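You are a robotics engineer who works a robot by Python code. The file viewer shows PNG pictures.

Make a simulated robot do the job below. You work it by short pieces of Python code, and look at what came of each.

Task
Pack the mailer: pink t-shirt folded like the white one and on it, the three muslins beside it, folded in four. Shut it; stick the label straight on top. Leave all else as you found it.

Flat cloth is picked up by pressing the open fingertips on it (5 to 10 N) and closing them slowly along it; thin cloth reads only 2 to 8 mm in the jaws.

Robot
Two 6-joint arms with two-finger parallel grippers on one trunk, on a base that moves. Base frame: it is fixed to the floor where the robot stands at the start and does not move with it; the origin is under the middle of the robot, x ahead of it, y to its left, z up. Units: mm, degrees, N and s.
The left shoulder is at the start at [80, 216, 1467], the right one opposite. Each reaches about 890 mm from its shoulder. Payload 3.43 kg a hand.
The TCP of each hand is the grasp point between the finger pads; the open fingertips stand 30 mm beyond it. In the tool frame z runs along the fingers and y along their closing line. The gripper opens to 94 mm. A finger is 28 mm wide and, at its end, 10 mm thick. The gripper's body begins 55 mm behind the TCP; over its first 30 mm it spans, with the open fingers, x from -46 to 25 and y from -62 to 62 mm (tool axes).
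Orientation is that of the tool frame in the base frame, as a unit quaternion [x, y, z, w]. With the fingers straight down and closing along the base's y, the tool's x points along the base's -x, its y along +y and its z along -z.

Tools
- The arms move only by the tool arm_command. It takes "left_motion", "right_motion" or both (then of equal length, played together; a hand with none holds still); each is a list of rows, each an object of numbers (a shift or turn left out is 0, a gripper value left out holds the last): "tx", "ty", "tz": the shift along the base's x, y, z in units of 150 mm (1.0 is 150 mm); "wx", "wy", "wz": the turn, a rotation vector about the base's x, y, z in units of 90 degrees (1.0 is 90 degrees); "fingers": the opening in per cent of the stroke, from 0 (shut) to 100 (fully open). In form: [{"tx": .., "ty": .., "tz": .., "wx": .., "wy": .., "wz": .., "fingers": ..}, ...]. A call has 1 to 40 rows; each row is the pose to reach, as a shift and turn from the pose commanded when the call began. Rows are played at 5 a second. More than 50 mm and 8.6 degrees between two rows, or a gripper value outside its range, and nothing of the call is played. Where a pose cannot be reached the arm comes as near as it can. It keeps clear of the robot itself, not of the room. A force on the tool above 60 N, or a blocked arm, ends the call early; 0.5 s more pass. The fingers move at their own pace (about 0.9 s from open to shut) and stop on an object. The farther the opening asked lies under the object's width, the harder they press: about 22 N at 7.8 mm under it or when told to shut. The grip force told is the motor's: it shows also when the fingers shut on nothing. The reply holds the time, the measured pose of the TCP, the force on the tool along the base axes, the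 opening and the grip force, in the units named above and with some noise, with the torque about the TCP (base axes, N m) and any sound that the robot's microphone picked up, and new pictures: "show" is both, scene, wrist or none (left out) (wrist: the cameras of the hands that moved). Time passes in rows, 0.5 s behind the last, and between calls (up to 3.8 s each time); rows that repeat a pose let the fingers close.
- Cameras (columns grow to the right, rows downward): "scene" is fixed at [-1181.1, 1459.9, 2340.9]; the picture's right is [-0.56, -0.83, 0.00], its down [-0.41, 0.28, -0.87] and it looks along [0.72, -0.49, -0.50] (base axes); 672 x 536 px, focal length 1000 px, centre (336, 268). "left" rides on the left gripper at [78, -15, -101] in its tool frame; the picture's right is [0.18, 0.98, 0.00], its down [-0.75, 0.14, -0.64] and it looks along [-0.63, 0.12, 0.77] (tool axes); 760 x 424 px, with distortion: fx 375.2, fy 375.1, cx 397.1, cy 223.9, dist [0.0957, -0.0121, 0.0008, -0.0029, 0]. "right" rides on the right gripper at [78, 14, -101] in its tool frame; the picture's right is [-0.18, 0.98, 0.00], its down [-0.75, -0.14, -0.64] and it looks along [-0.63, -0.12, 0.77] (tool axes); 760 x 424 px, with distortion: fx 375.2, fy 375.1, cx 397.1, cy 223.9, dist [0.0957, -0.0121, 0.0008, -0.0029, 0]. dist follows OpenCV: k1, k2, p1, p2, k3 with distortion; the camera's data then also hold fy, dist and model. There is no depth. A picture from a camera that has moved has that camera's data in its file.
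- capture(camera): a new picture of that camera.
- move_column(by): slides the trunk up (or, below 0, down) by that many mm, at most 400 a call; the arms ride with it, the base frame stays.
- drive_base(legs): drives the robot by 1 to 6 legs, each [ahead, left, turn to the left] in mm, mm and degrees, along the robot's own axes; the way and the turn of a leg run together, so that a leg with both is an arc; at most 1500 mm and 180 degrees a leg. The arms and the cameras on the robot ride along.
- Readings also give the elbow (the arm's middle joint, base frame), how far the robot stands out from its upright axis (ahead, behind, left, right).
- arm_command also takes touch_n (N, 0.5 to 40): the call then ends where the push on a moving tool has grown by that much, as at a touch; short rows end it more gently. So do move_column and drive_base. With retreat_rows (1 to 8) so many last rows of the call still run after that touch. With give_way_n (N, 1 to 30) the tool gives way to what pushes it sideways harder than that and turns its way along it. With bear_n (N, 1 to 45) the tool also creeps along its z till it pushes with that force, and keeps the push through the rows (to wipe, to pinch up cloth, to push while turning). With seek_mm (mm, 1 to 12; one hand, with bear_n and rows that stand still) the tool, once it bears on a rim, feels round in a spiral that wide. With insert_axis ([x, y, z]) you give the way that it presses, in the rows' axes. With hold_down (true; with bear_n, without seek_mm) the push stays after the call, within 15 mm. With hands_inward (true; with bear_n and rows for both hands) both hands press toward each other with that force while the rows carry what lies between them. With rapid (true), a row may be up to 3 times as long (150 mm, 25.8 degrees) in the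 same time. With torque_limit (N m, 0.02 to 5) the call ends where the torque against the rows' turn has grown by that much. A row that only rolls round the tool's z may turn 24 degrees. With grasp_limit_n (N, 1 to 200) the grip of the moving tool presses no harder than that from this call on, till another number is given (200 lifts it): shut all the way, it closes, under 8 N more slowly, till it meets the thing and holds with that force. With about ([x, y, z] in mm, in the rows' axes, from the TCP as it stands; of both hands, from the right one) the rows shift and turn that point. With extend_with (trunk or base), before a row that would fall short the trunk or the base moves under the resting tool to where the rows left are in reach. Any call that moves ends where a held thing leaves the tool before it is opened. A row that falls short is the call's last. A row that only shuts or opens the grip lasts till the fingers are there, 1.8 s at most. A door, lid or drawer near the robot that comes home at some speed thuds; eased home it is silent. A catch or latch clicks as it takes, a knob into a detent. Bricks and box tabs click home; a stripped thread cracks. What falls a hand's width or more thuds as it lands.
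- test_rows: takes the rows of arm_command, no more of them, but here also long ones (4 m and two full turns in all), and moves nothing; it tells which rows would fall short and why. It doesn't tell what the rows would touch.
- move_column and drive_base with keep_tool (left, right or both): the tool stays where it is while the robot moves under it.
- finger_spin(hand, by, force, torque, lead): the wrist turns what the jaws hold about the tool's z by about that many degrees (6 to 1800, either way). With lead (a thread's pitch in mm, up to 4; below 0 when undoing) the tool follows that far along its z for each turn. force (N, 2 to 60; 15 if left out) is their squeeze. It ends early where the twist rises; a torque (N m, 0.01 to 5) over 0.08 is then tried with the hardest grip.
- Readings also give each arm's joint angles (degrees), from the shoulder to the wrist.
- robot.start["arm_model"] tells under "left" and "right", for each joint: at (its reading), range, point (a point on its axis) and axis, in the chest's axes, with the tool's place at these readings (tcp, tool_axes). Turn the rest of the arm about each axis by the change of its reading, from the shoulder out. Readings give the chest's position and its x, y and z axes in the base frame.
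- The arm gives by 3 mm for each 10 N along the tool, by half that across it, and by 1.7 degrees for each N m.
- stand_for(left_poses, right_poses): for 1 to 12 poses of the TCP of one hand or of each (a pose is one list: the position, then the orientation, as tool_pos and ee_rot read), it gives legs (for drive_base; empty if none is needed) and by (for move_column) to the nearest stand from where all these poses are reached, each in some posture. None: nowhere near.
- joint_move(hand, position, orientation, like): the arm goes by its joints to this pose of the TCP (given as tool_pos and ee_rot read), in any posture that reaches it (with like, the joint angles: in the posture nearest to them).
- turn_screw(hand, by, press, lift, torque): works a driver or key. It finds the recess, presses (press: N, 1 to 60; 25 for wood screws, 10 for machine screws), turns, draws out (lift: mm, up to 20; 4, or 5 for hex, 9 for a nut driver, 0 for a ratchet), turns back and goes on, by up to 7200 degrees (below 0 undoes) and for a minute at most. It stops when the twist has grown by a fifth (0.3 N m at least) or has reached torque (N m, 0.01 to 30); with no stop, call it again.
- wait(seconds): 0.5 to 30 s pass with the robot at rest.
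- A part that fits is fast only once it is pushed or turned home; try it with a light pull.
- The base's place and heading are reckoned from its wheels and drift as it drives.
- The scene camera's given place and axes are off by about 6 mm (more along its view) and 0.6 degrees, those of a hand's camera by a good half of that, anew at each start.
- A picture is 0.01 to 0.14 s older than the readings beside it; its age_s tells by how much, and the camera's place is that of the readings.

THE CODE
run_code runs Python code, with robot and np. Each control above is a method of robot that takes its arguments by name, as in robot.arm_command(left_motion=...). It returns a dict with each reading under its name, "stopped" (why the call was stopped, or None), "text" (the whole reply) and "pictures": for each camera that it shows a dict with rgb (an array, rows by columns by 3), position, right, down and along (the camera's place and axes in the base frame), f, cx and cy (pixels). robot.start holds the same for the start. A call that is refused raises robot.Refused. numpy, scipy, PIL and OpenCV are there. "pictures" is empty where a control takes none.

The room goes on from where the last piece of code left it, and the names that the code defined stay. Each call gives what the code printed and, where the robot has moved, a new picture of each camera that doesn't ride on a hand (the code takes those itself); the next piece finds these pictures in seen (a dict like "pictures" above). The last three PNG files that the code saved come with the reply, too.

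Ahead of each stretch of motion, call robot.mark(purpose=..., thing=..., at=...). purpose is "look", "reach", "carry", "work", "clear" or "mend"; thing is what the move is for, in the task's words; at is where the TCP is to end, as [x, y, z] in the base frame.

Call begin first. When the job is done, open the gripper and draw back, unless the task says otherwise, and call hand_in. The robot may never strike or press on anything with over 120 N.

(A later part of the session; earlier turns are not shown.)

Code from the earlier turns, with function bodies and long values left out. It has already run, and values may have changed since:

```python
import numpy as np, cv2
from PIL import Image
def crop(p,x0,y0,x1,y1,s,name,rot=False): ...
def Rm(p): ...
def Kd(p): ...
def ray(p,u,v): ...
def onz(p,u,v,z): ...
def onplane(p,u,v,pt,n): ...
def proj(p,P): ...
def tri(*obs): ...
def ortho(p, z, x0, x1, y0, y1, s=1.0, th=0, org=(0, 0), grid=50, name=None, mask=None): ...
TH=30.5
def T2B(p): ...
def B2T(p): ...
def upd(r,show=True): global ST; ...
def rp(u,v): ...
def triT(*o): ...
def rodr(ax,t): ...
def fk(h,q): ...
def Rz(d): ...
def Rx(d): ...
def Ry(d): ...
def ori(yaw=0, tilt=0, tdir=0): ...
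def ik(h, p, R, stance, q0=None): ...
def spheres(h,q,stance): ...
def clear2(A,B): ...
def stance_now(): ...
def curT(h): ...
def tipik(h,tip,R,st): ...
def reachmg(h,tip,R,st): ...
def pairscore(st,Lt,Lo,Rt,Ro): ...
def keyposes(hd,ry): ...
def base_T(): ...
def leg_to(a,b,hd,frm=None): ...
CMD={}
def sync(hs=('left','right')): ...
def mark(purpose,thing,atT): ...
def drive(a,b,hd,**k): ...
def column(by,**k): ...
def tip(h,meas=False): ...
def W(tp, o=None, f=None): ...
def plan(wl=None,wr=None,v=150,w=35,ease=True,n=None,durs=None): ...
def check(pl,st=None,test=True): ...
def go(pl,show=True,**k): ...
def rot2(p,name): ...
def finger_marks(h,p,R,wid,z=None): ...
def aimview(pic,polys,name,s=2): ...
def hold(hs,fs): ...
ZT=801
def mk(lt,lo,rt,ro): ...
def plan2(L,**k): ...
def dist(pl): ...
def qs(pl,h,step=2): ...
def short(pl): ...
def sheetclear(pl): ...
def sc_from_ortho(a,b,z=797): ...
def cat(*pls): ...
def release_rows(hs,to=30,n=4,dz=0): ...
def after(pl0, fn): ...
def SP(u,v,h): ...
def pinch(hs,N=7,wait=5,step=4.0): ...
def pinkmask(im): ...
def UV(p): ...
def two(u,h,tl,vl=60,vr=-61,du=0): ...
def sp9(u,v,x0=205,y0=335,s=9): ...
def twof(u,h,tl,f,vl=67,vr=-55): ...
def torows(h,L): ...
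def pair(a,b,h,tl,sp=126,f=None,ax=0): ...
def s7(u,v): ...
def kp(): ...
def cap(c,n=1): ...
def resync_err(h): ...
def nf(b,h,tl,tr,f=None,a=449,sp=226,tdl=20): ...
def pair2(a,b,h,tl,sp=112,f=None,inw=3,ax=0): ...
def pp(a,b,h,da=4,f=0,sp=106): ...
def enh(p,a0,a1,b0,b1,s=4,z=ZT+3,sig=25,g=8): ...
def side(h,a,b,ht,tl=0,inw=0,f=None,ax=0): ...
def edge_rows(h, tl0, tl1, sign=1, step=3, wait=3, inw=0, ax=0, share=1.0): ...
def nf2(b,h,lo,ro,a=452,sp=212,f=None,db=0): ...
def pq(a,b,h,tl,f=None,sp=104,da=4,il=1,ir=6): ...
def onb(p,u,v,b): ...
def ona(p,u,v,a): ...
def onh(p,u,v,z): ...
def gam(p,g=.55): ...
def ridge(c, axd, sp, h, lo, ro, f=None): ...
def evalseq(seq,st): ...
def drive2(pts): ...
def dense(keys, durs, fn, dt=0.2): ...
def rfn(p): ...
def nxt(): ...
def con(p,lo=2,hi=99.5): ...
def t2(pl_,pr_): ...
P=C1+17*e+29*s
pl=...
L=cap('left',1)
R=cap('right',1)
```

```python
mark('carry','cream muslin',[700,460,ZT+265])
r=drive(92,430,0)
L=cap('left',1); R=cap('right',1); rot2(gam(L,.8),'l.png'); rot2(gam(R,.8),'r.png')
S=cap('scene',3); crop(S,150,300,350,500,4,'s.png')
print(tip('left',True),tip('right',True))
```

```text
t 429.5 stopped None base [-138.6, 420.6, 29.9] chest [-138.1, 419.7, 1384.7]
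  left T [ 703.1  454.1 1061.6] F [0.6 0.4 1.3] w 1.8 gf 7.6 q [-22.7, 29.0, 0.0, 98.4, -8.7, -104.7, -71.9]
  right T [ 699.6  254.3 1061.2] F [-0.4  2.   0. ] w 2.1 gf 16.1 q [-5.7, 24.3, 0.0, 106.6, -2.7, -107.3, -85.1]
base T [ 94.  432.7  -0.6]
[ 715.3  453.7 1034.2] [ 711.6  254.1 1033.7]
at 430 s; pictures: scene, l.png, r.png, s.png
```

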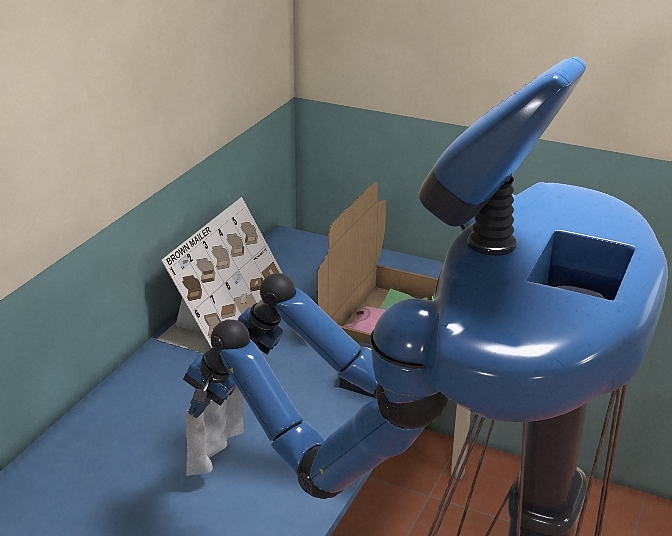

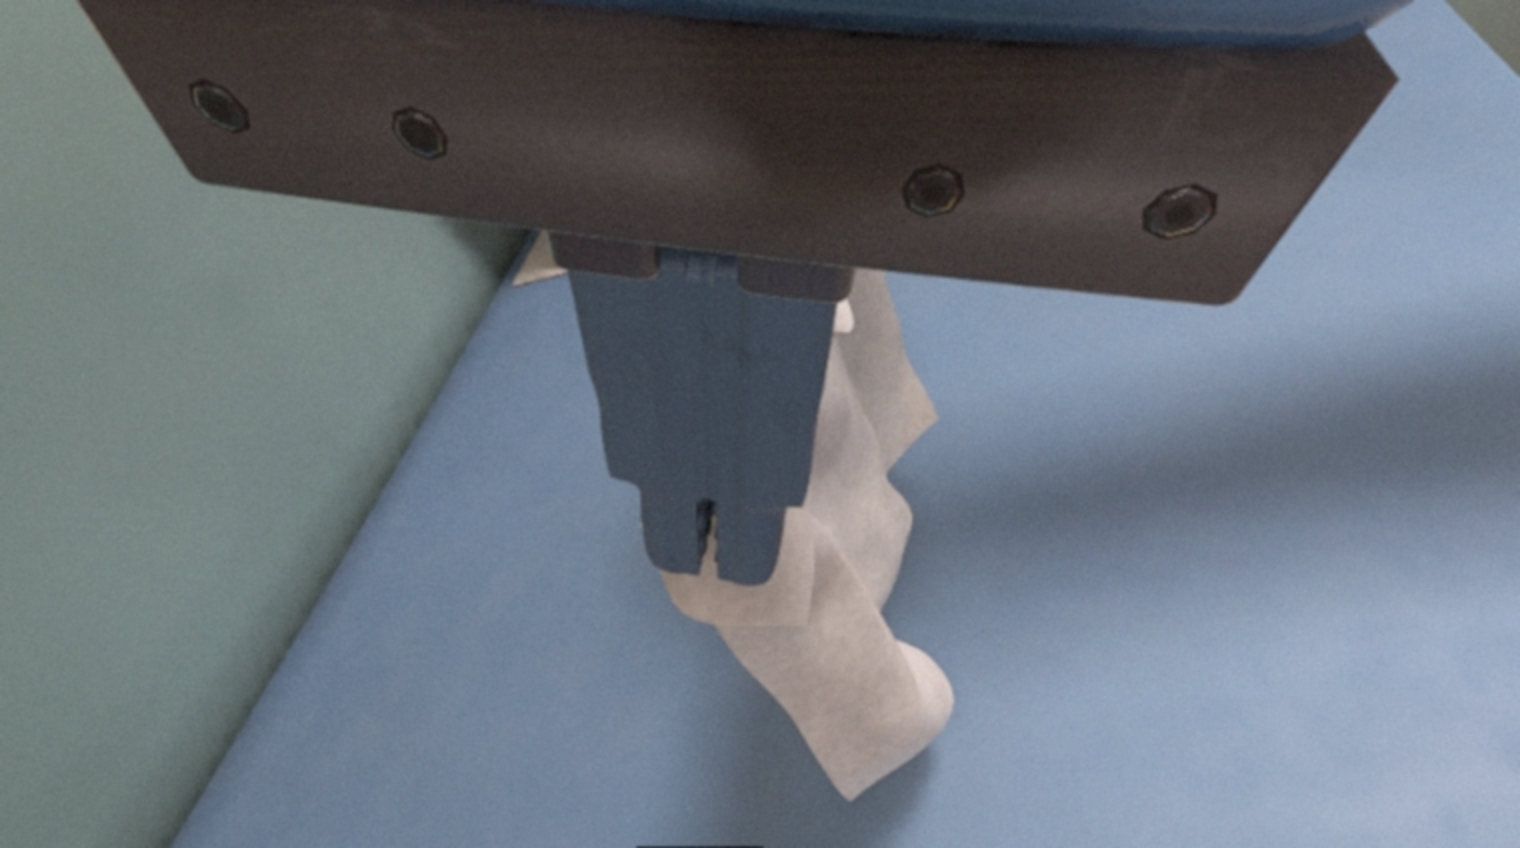

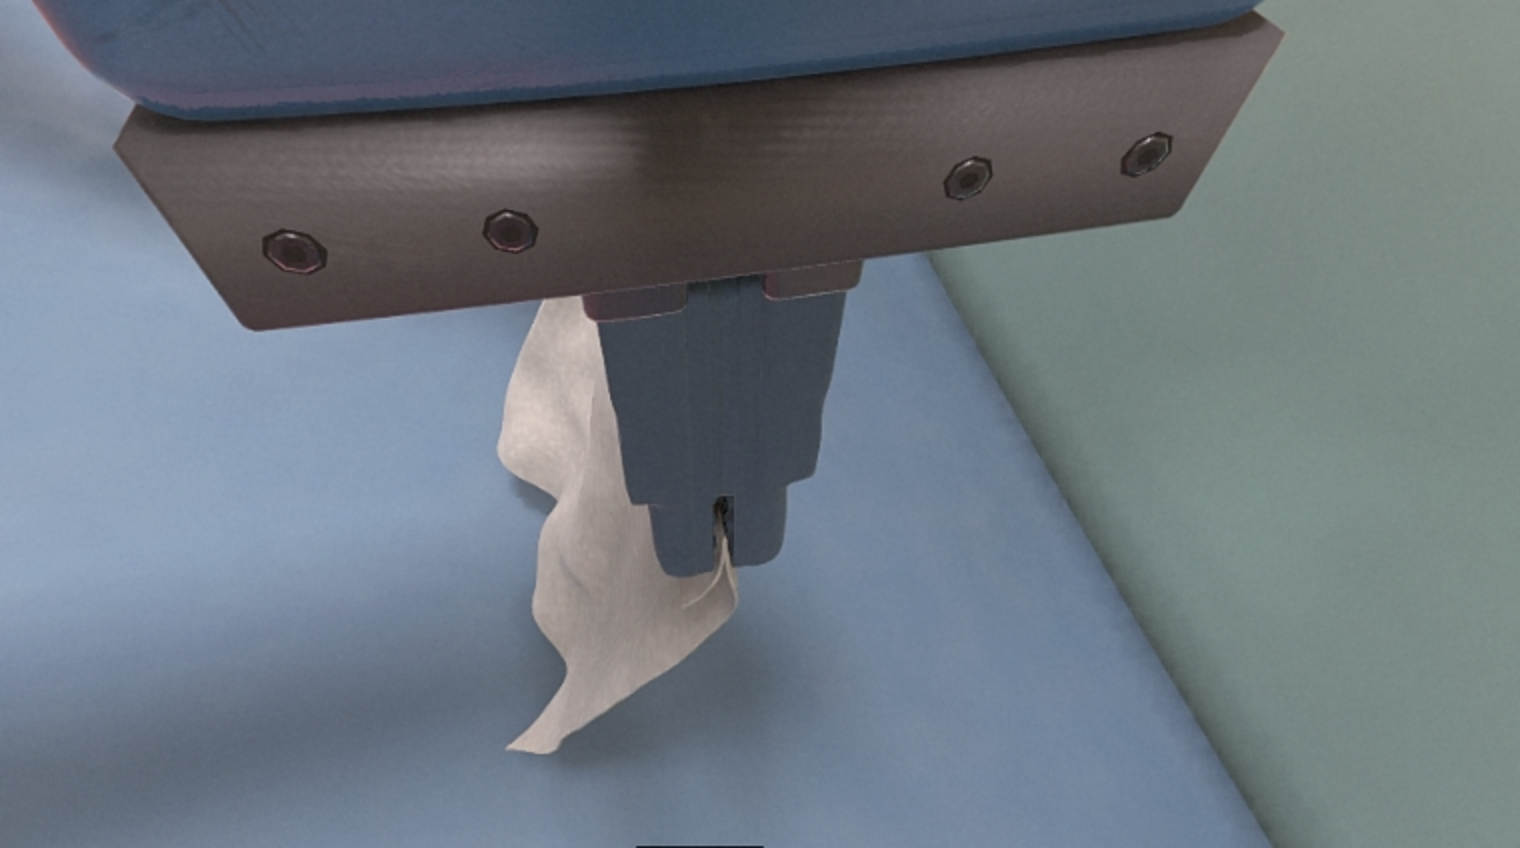

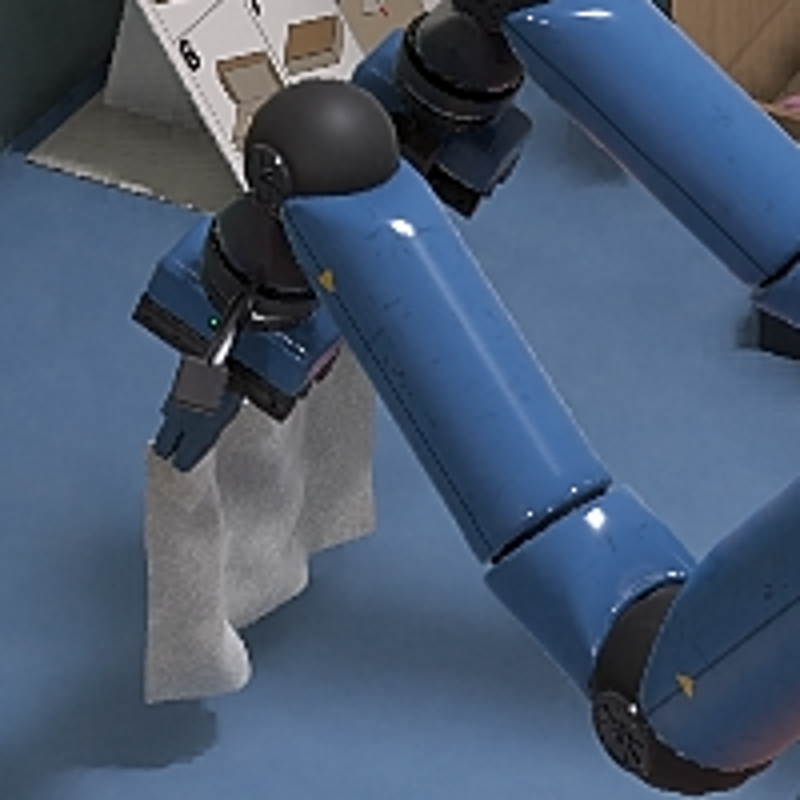

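```python
def sb(a,b,h,tl,sp,f=None): return side('left',a,b+sp/2,h,tl,0,f),side('right',a,b-sp/2,h,tl,0,f)
A=[sb(735,378,216,24,205),sb(705,388,186,24,207),sb(645,390,136,22,208),sb(578,390,72,18,208),sb(524,390,28,15,208),sb(486,390,12,13,208)]
pl=plan2(A,durs=[.6,.5,.7,.85,.7,.55]); check(pl)
mark('work','cream muslin',[479,494,ZT+41]); r=go(pl)
L=cap('left',2); R=cap('right',2); rot2(gam(L,.8),'l.png'); rot2(gam(R,.8),'r.png')
S=cap('scene',3); im=ortho(S,ZT+2,400,800,200,600,1.8,th=TH,name='s.png')
```

```text
left N 22 min margin 11 at 0 max step 21.6 0.9
right N 22 min margin 9 at 0 max step 21.6 0.9
min arm clearance 105 at 0
every row is in reach
t 434.9 stopped None base [-138.7, 420.7, 29.9] chest [-139.4, 421.0, 1384.7]
  left T [479.3 495.3 842.7] F [ 2.2 -1.3  0.1] w 1.8 gf 7.6 q [-30.2, -9.0, 0.0, 109.5, -6.5, -89.0, -59.9]
  right T [478.1 287.6 842.4] F [-0.1  2.2 -0.8] w 2.1 gf 15.2 q [-15.5, -13.8, 0.0, 113.7, -3.2, -87.1, -75.3]
  >> ["left joints allow a turn about the tool's z of: [110.0, -230.0]", "right joints allow a turn about the tool's z of: [240.0, -90.0]"]
at 435 s; pictures: scene, l.png, r.png, s.png
```

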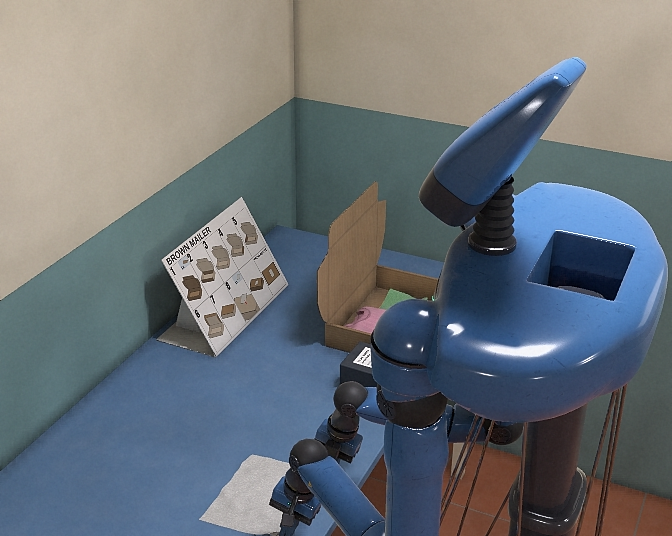

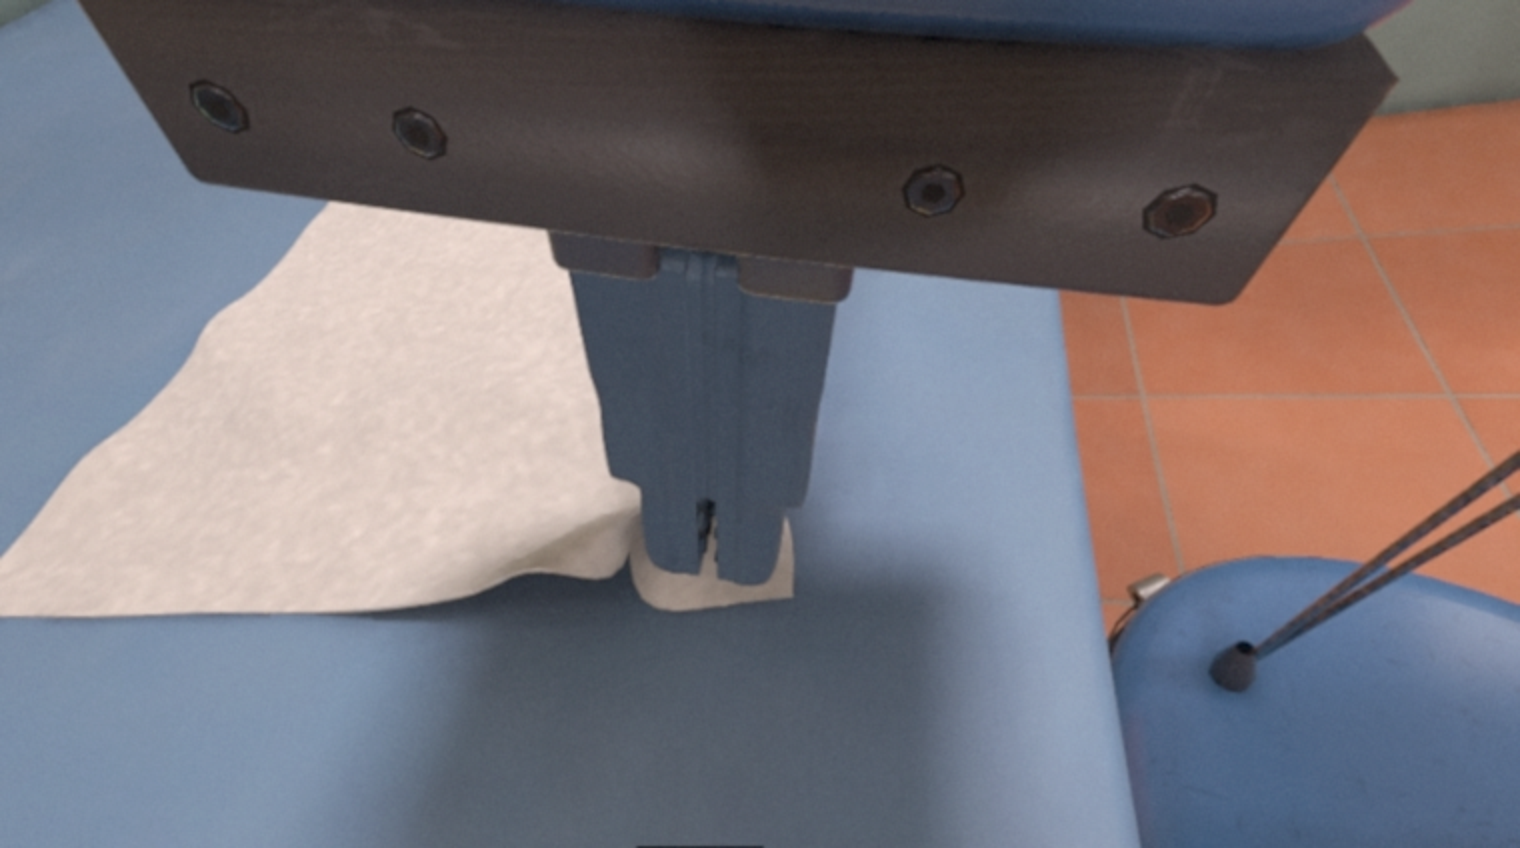

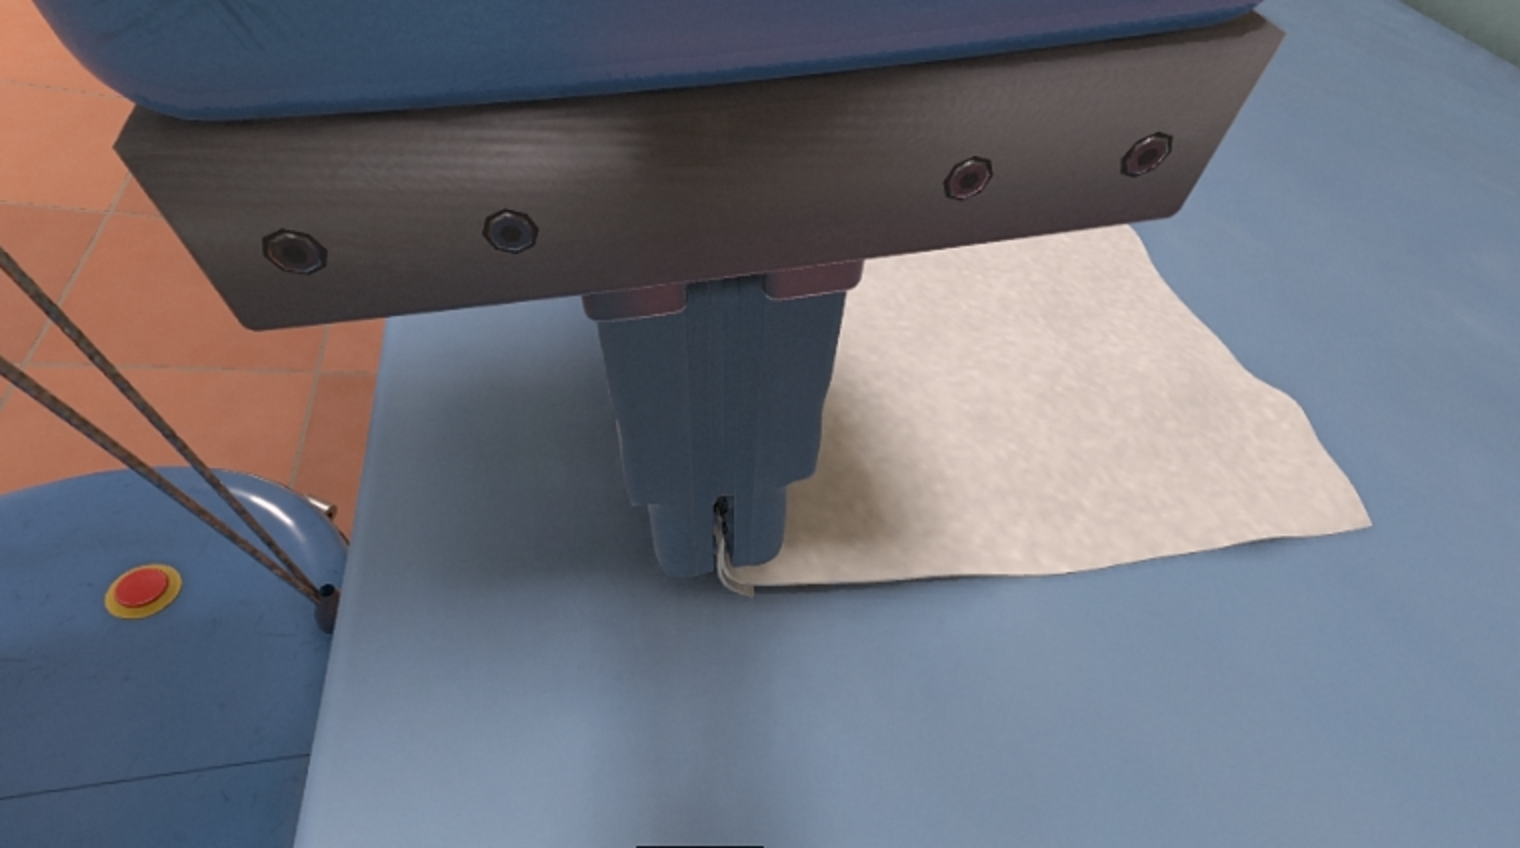

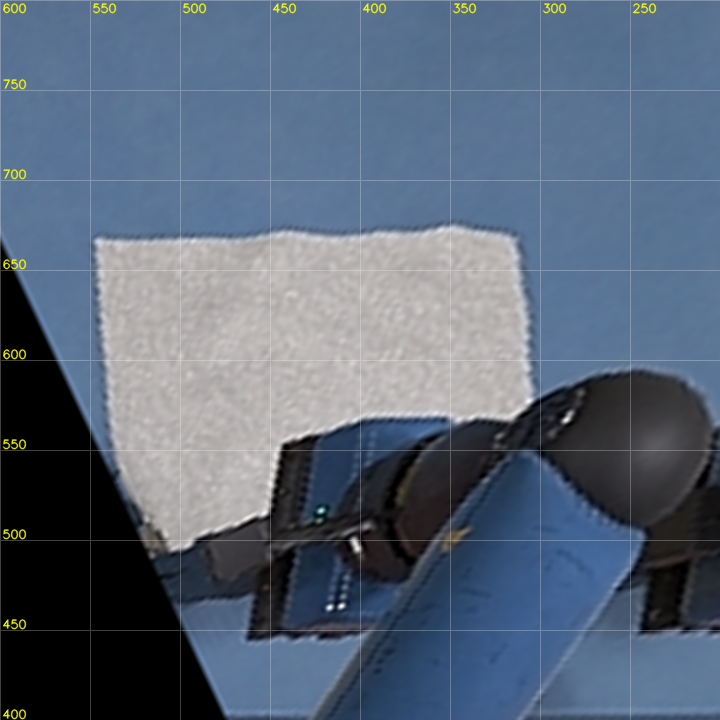

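```python
pl=plan2([sb(490,390,14,8,208),sb(503,390,7,1,208)],v=30,w=20); check(pl)
mark('work','cream muslin',[503,494,ZT+37]); r=go(pl)
L=cap('left',2); R=cap('right',2); rot2(gam(L,.8),'l.png'); rot2(gam(R,.8),'r.png')
```

```text
left N 6 min margin 16 at 4 max step 6.1 2.9
right N 6 min margin 15 at 5 max step 6.1 2.9
min arm clearance 109 at 4
every row is in reach
t 436.5 stopped None base [-138.7, 420.7, 29.9] chest [-139.5, 420.8, 1384.7]
  left T [501.6 495.3 838.6] F [ 0.5 -2.5  0. ] w 1.8 gf 7.3 q [-24.8, 0.0, 0.0, 100.4, -0.2, -99.3, -64.8]
  right T [501.5 287.8 839.2] F [-1.4  0.5  0.2] w 2.1 gf 15.2 q [-12.6, -3.7, 0.0, 104.5, -0.1, -99.5, -78.2]
  >> ["left joints allow a turn about the tool's z of: [100.0, -230.0]", "right joints allow a turn about the tool's z of: [250.0, -90.0]"]
at 436 s; pictures: scene, l.png, r.png
```

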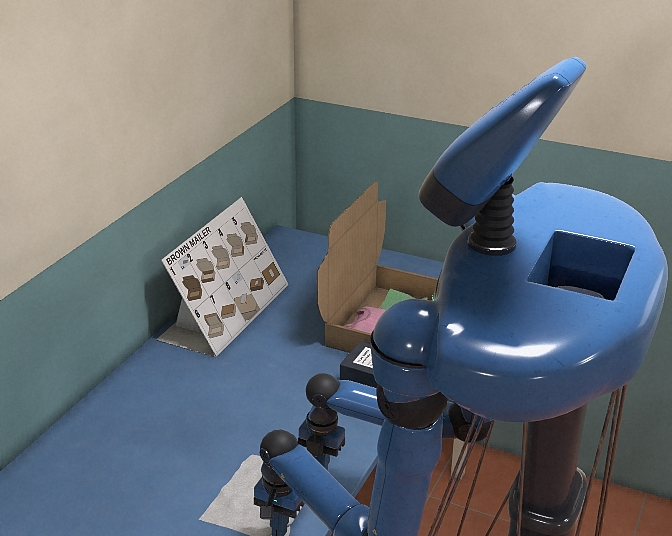

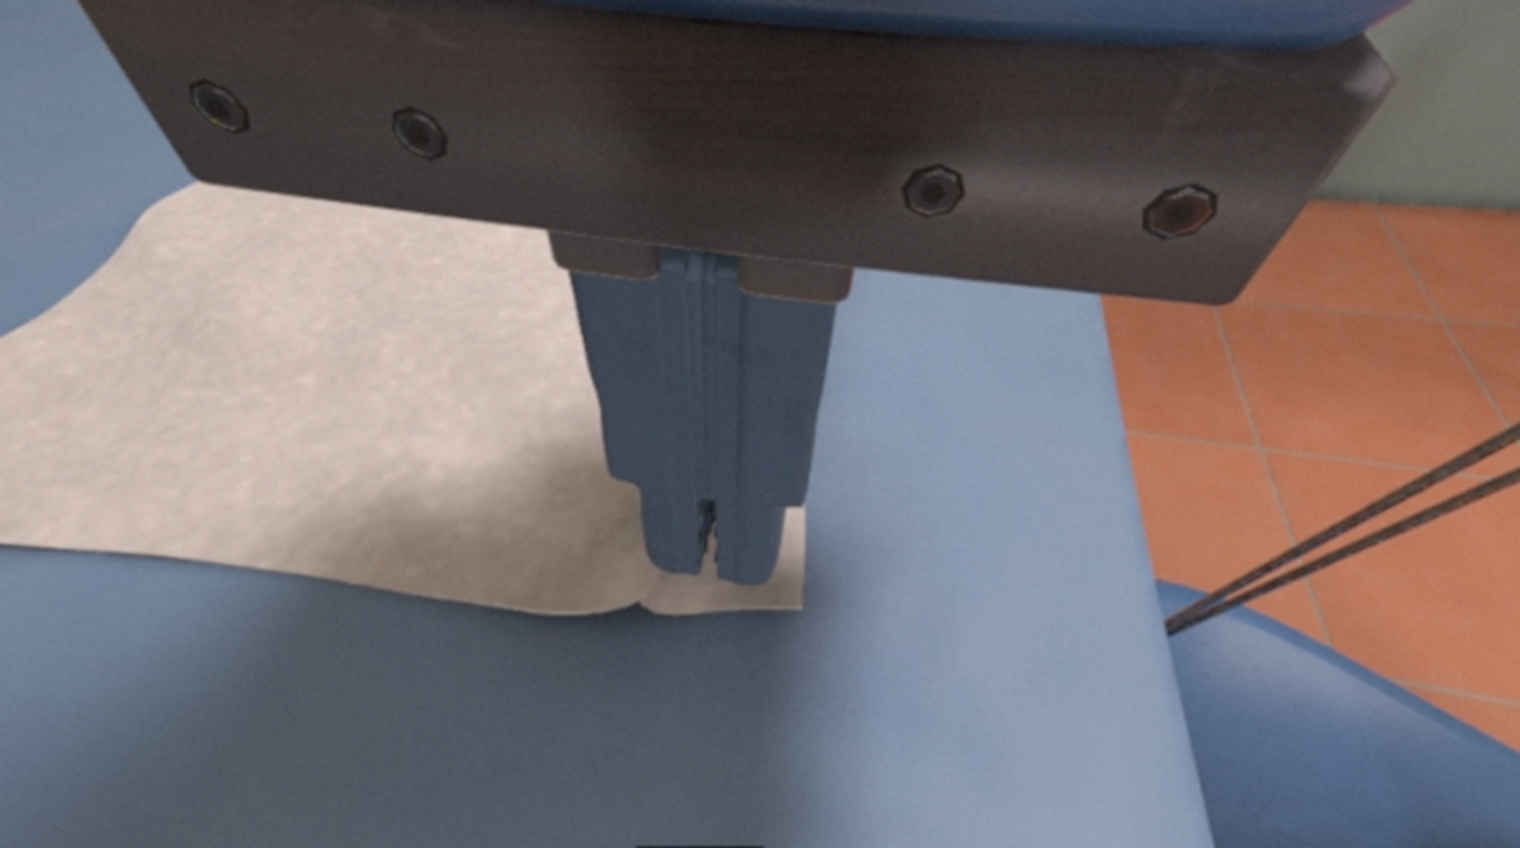

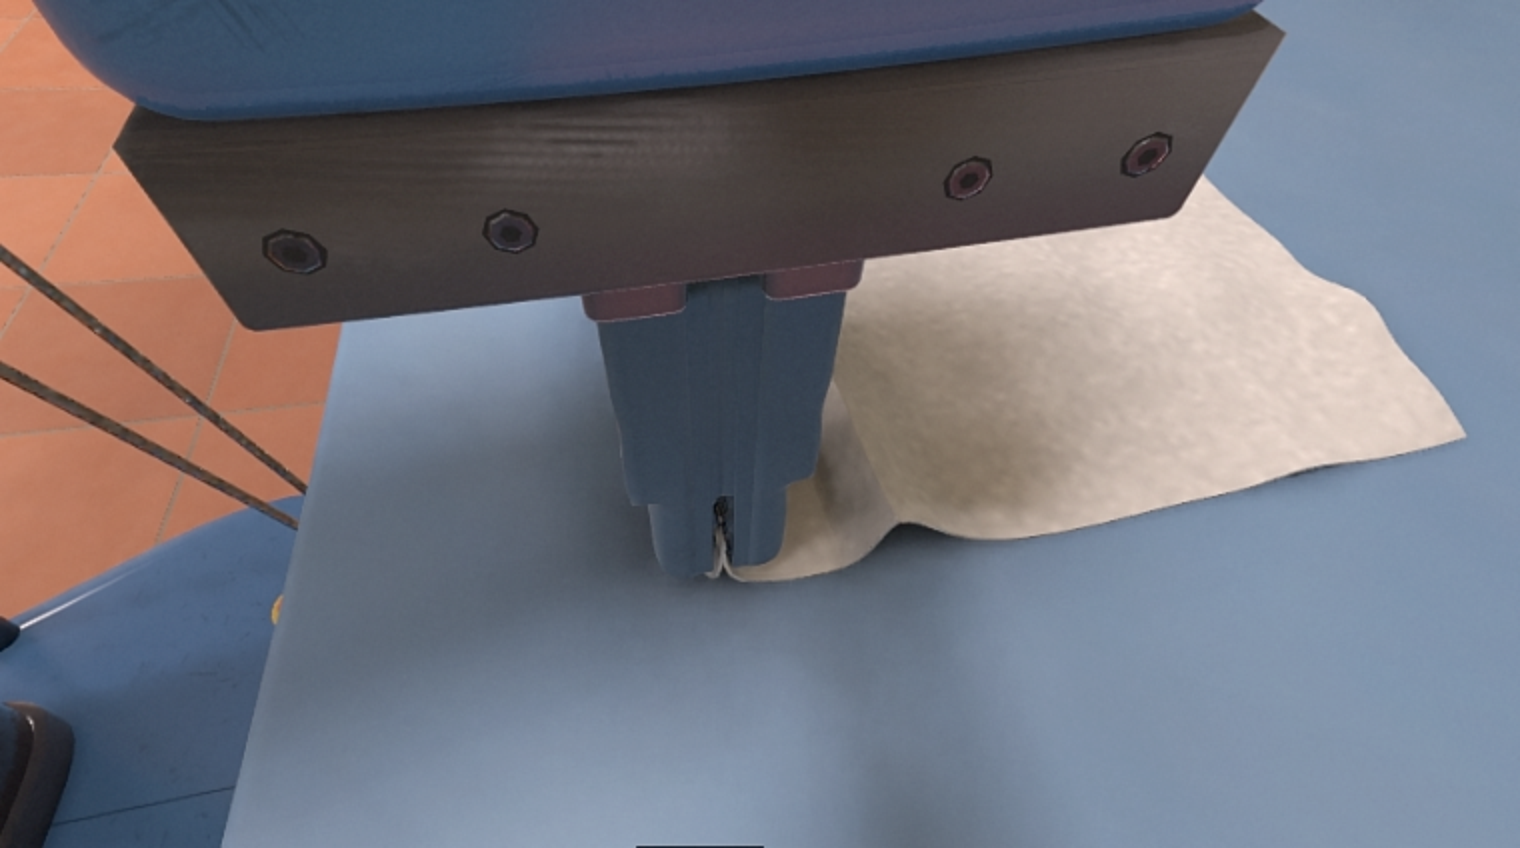

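```python
p0={h:[(CMD[h][0],CMD[h][1],0)]*2 for h in('left','right')}
p1=plan2([sb(500,390,7,2,208,10),sb(488,390,7,3,209,24),sb(474,390,7,3,210,38)],durs=[.5,.5,.5],ease=False)
mark('clear','cream muslin',[474,495,ZT+33]); r=go(cat(p0,p1),bear_n=3)
pl=plan2([sb(476,390,35,3,210,40),sb(520,391,52,2,210,44),sb(566,392,45,0,210,44)],v=130)
mark('reach','cream muslin',[566,497,ZT+32]); r=go(pl)
L=cap('left',3); R=cap('right',3); rot2(gam(L,.9),'l.png'); rot2(gam(R,.9),'r.png')
oL=ortho(L,ZT+2,410,720,350,550,2.2,th=TH); oR=ortho(R,ZT+2,410,720,240,440,2.2,th=TH)
Image.fromarray(np.hstack([oL,oR])).save('o.png')
```

```text
t 439.0 stopped None base [-138.7, 420.8, 29.9] chest [-139.6, 421.0, 1384.7]
  left T [472.7 496.  833.1] F [2.3 1.1 6.5] w 38.1 gf 0.0 q [-27.5, -5.0, 0.0, 104.8, -1.4, -97.0, -62.2]
  right T [474.6 286.5 831.9] F [ 3.9 -1.4  3.5] w 37.1 gf 0.1 q [-13.9, -9.0, 0.0, 108.4, -0.8, -96.3, -76.6]
  >> ["left joints allow a turn about the tool's z of: [110.0, -230.0]", "right joints allow a turn about the tool's z of: [240.0, -90.0]"]
t 441.0 stopped None base [-138.7, 420.7, 29.9] chest [-139.7, 420.8, 1384.7]
  left T [565.3 497.1 874. ] F [ 0.  -0.9  0.3] w 43.4 gf 0.0 q [-20.8, 10.5, 0.0, 94.1, -0.1, -104.7, -68.8]
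  right T [563.6 286.7 874. ] F [-0.9 -0.1 -0.7] w 44.1 gf 0.0 q [-10.5, 7.4, 0.0, 98.0, 0.0, -105.8, -80.3]
  >> ["left joints allow a turn about the tool's z of: [100.0, -240.0]", "right joints allow a turn about the tool's z of: [250.0, -90.0]"]
at 441 s; pictures: scene, l.png, r.png, o.png
```

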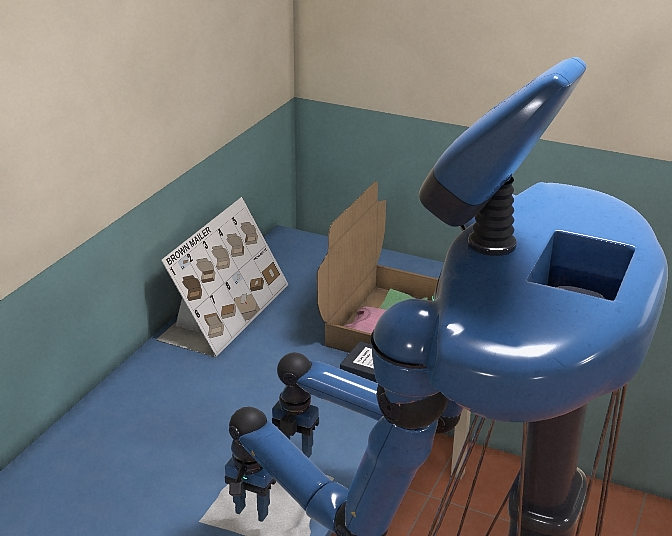

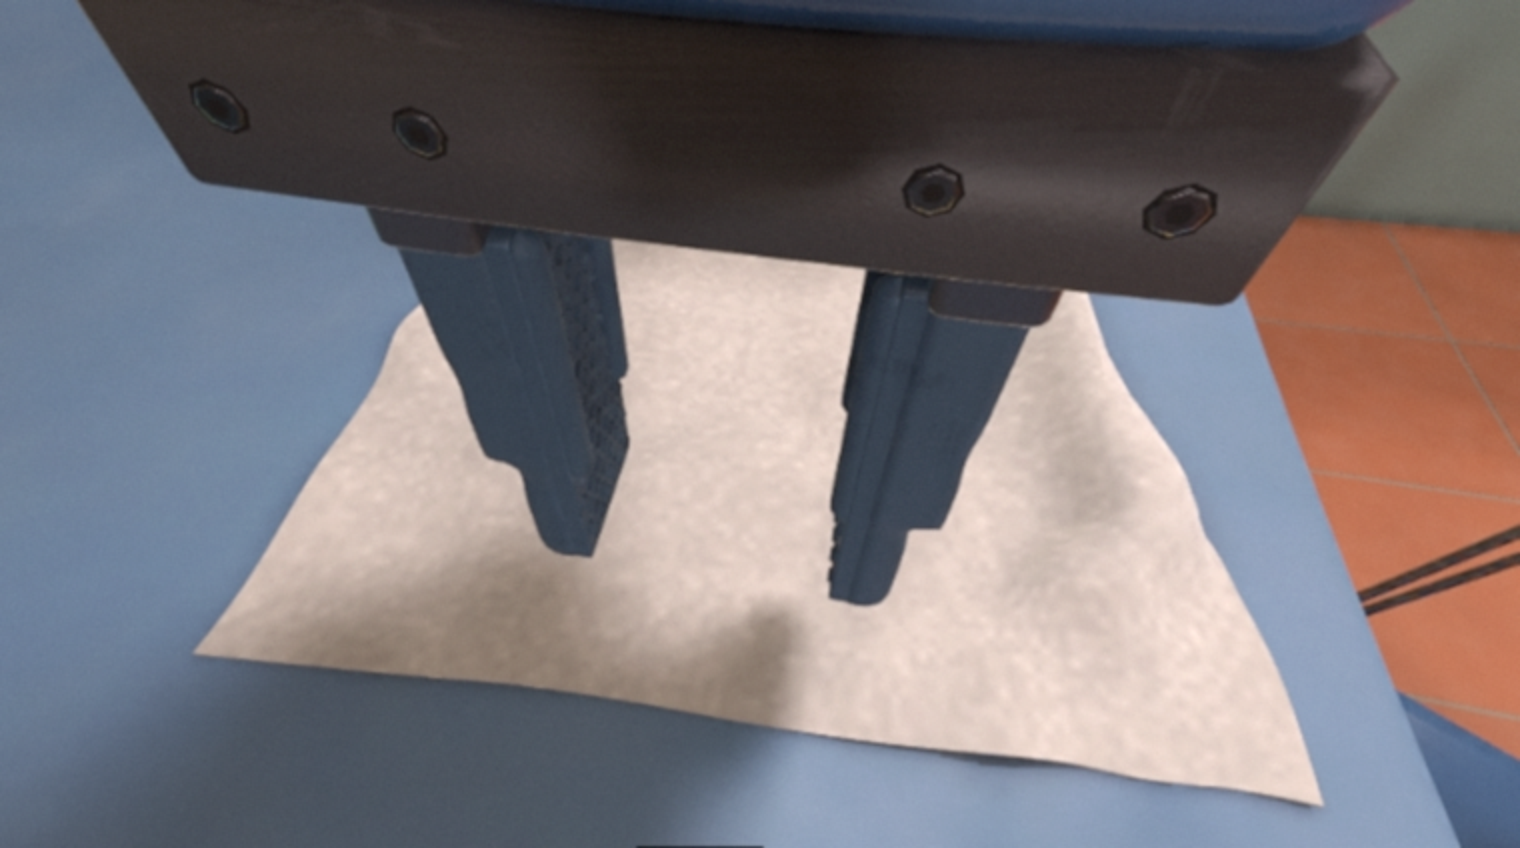

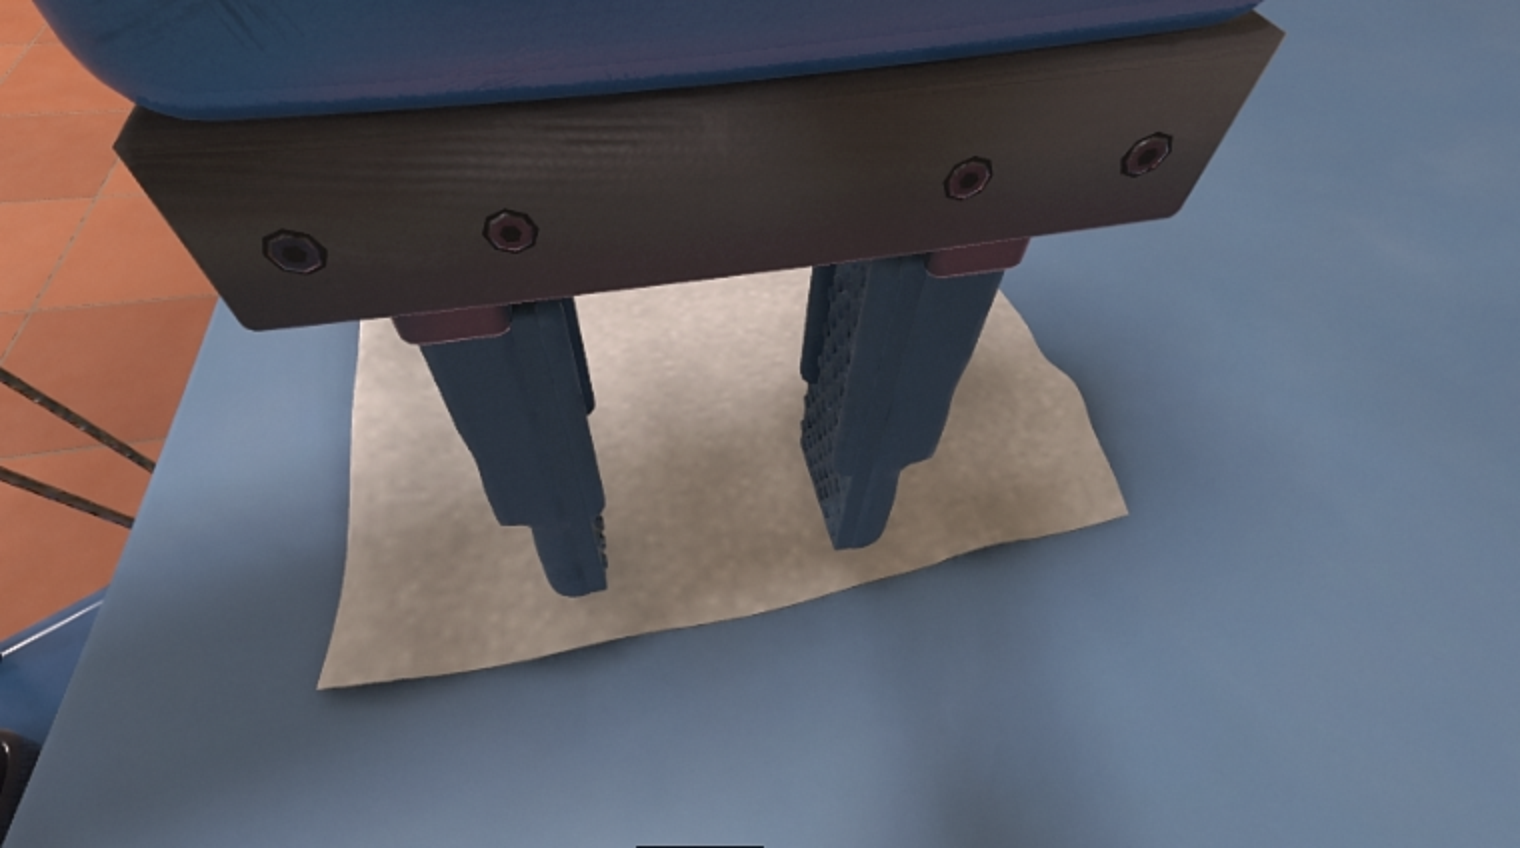

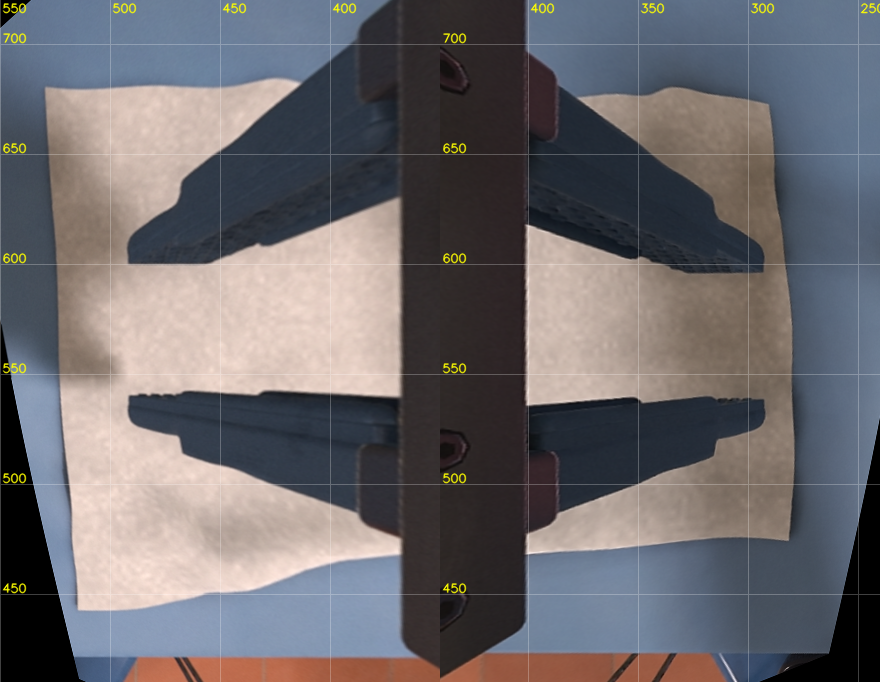

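```python
pl=plan2([(side('left',559,505,8,0,0,44),side('right',553,297,8,0,0,44))],v=70)
r=go(pl,show=False)
r=pinch(['left','right'],9,3,3)
L=cap('left',2); R=cap('right',2); rot2(L,'l.png'); rot2(R,'r.png')
tl_,tr_=tip('left'),tip('right'); c=(tl_+tr_)/2; d=tl_-tr_; sp0=np.linalg.norm(d); print(c,sp0,np.degrees(np.arctan2(d[1],d[0])))
b0=base_T()[1]
keys=[[c[0],c[1],88.5,sp0,1,0,0,0,0],[562,404,87,sp0-2,55,3,0,3,0],[580,424,68,sp0-4,112,11,1,14,7],[595,458,32,sp0-5,128,8,2,13,20],[600,486,2,sp0-6,126,7,2,9,29]]
p1=dense(keys,[.8,1.0,1.2,1.0],rfn); check(p1)
```

```text
>> ["left joints allow a turn about the tool's z of: [100.0, -240.0]", "right joints allow a turn about the tool's z of: [250.0, -90.0]"]
t 453.5 stopped None base [-138.7, 420.7, 29.9] chest [-141.1, 420.2, 1384.7]
  left T [558.3 505.3 831.7] F [-0.1  0.4  8.1] w 2.1 gf 12.1 q [-20.0, 8.4, 0.0, 89.1, 0.0, -97.2, -69.6]
  right T [551.1 297.7 831.5] F [-0.7 -0.4  9.7] w 2.4 gf 10.9 q [-12.5, 5.2, 0.0, 93.1, -0.1, -98.3, -78.4]
  >> ["left joints allow a turn about the tool's z of: [100.0, -240.0]", "right joints allow a turn about the tool's z of: [250.0, -90.0]"]
[554.8 401.4 801.6] 207.6825791420409 87.96577497118497
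left N 22 min margin 9 at 10 max step 16.1 6.2
right N 22 min margin 9 at 5 max step 14.6 6.8
min arm clearance 29 at 21
every row is in reach
at 454 s; pictures: scene, l.png, r.png
```

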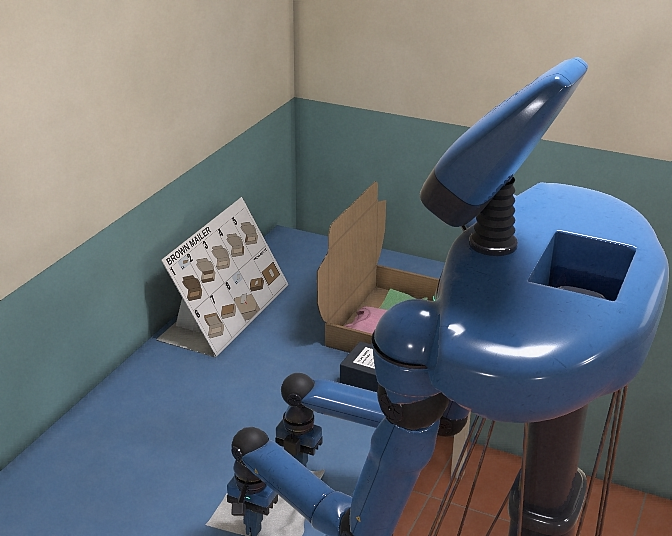

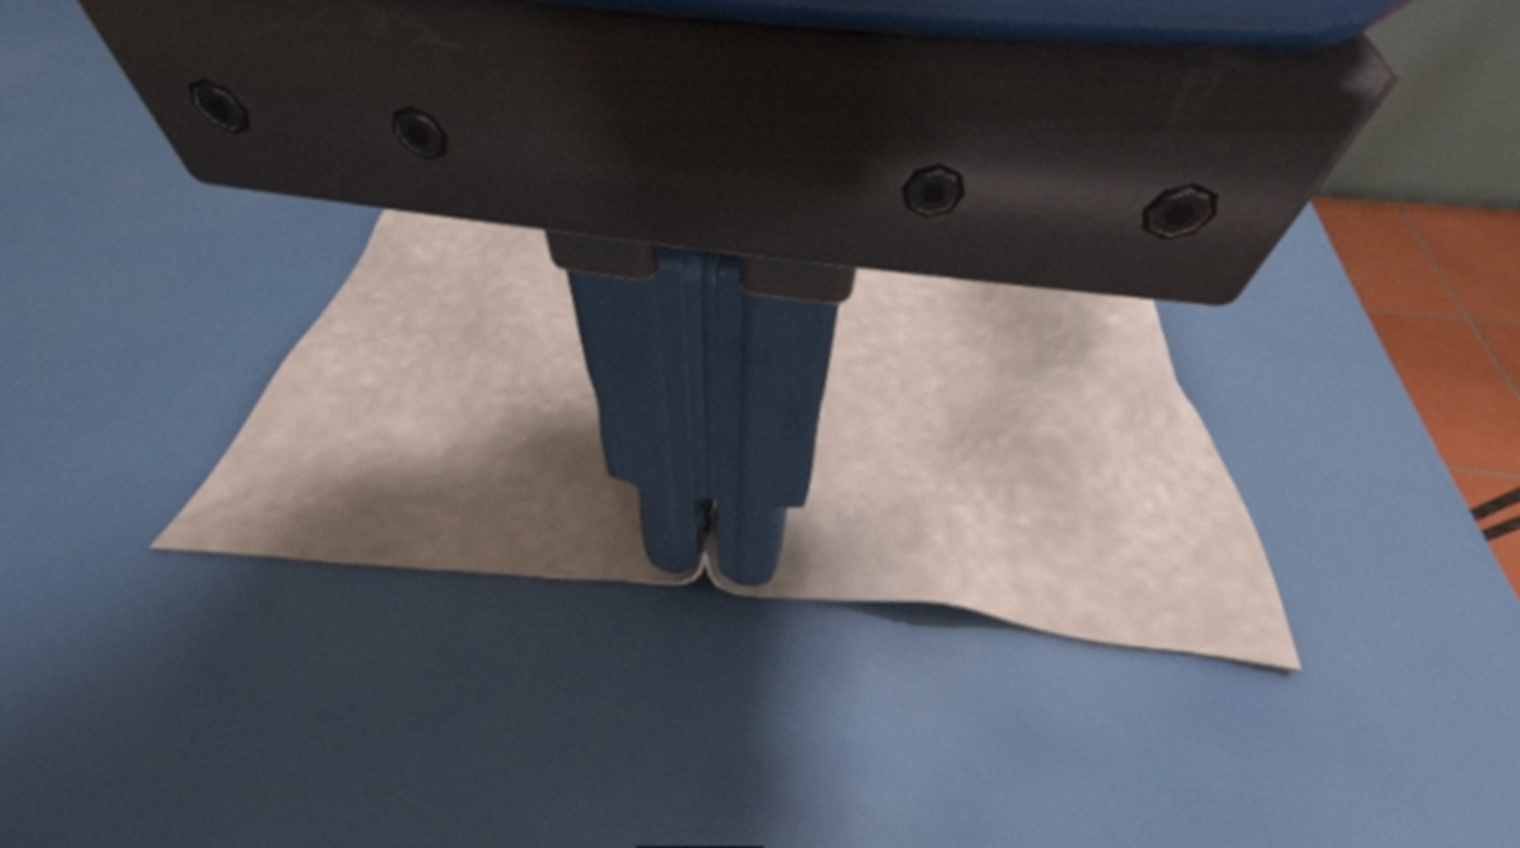

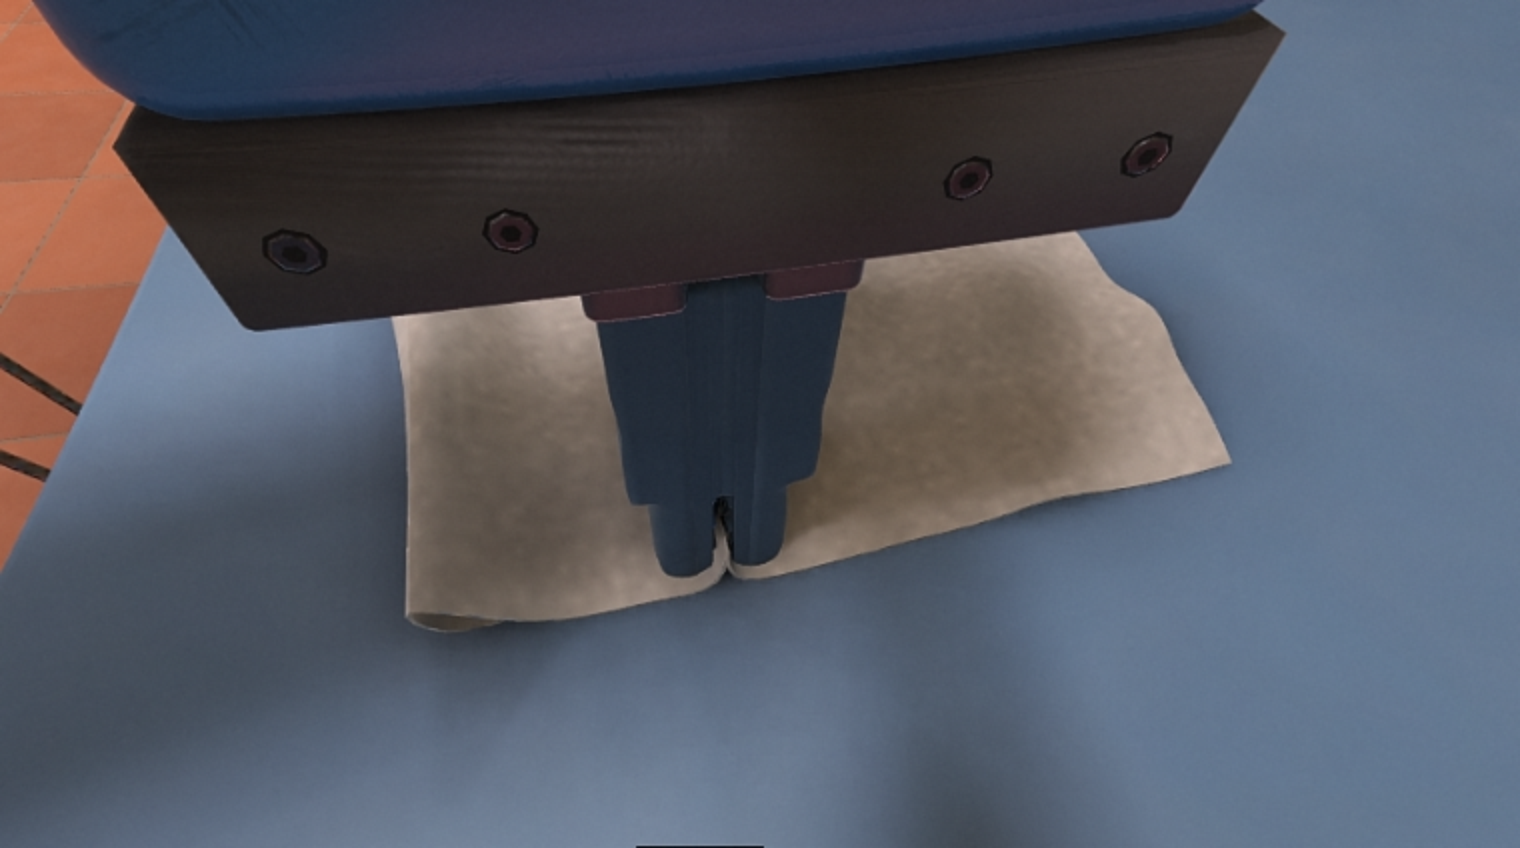

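```python
mark('work','cream muslin',[700,490,ZT+156]); r=go(p1)
L=cap('left',1); R=cap('right',1); rot2(gam(L,.85),'l.png'); rot2(gam(R,.85),'r.png')
S=cap('scene',1); crop(S,170,380,370,536,4,'s.png')
```

```text
t 458.4 stopped None base [-138.7, 420.7, 29.9] chest [-139.1, 421.0, 1384.7]
  left T [697.8 488.4 952.4] F [ 3.1 -0.6  1.2] w 2.1 gf 12.6 q [-18.2, 29.8, 0.0, 78.9, -4.6, -102.8, -160.6]
  right T [494.2 467.4 948.2] F [-0.4 -0.2 -1.4] w 2.1 gf 9.9 q [-27.8, -1.9, 0.0, 117.4, 21.3, -92.7, 30.9]
  >> ["left joints allow a turn about the tool's z of: [10.0, -330.0]", "right joints allow a turn about the tool's z of: [80.0, -200.0]"]
at 459 s; pictures: scene, l.png, r.png, s.png
```

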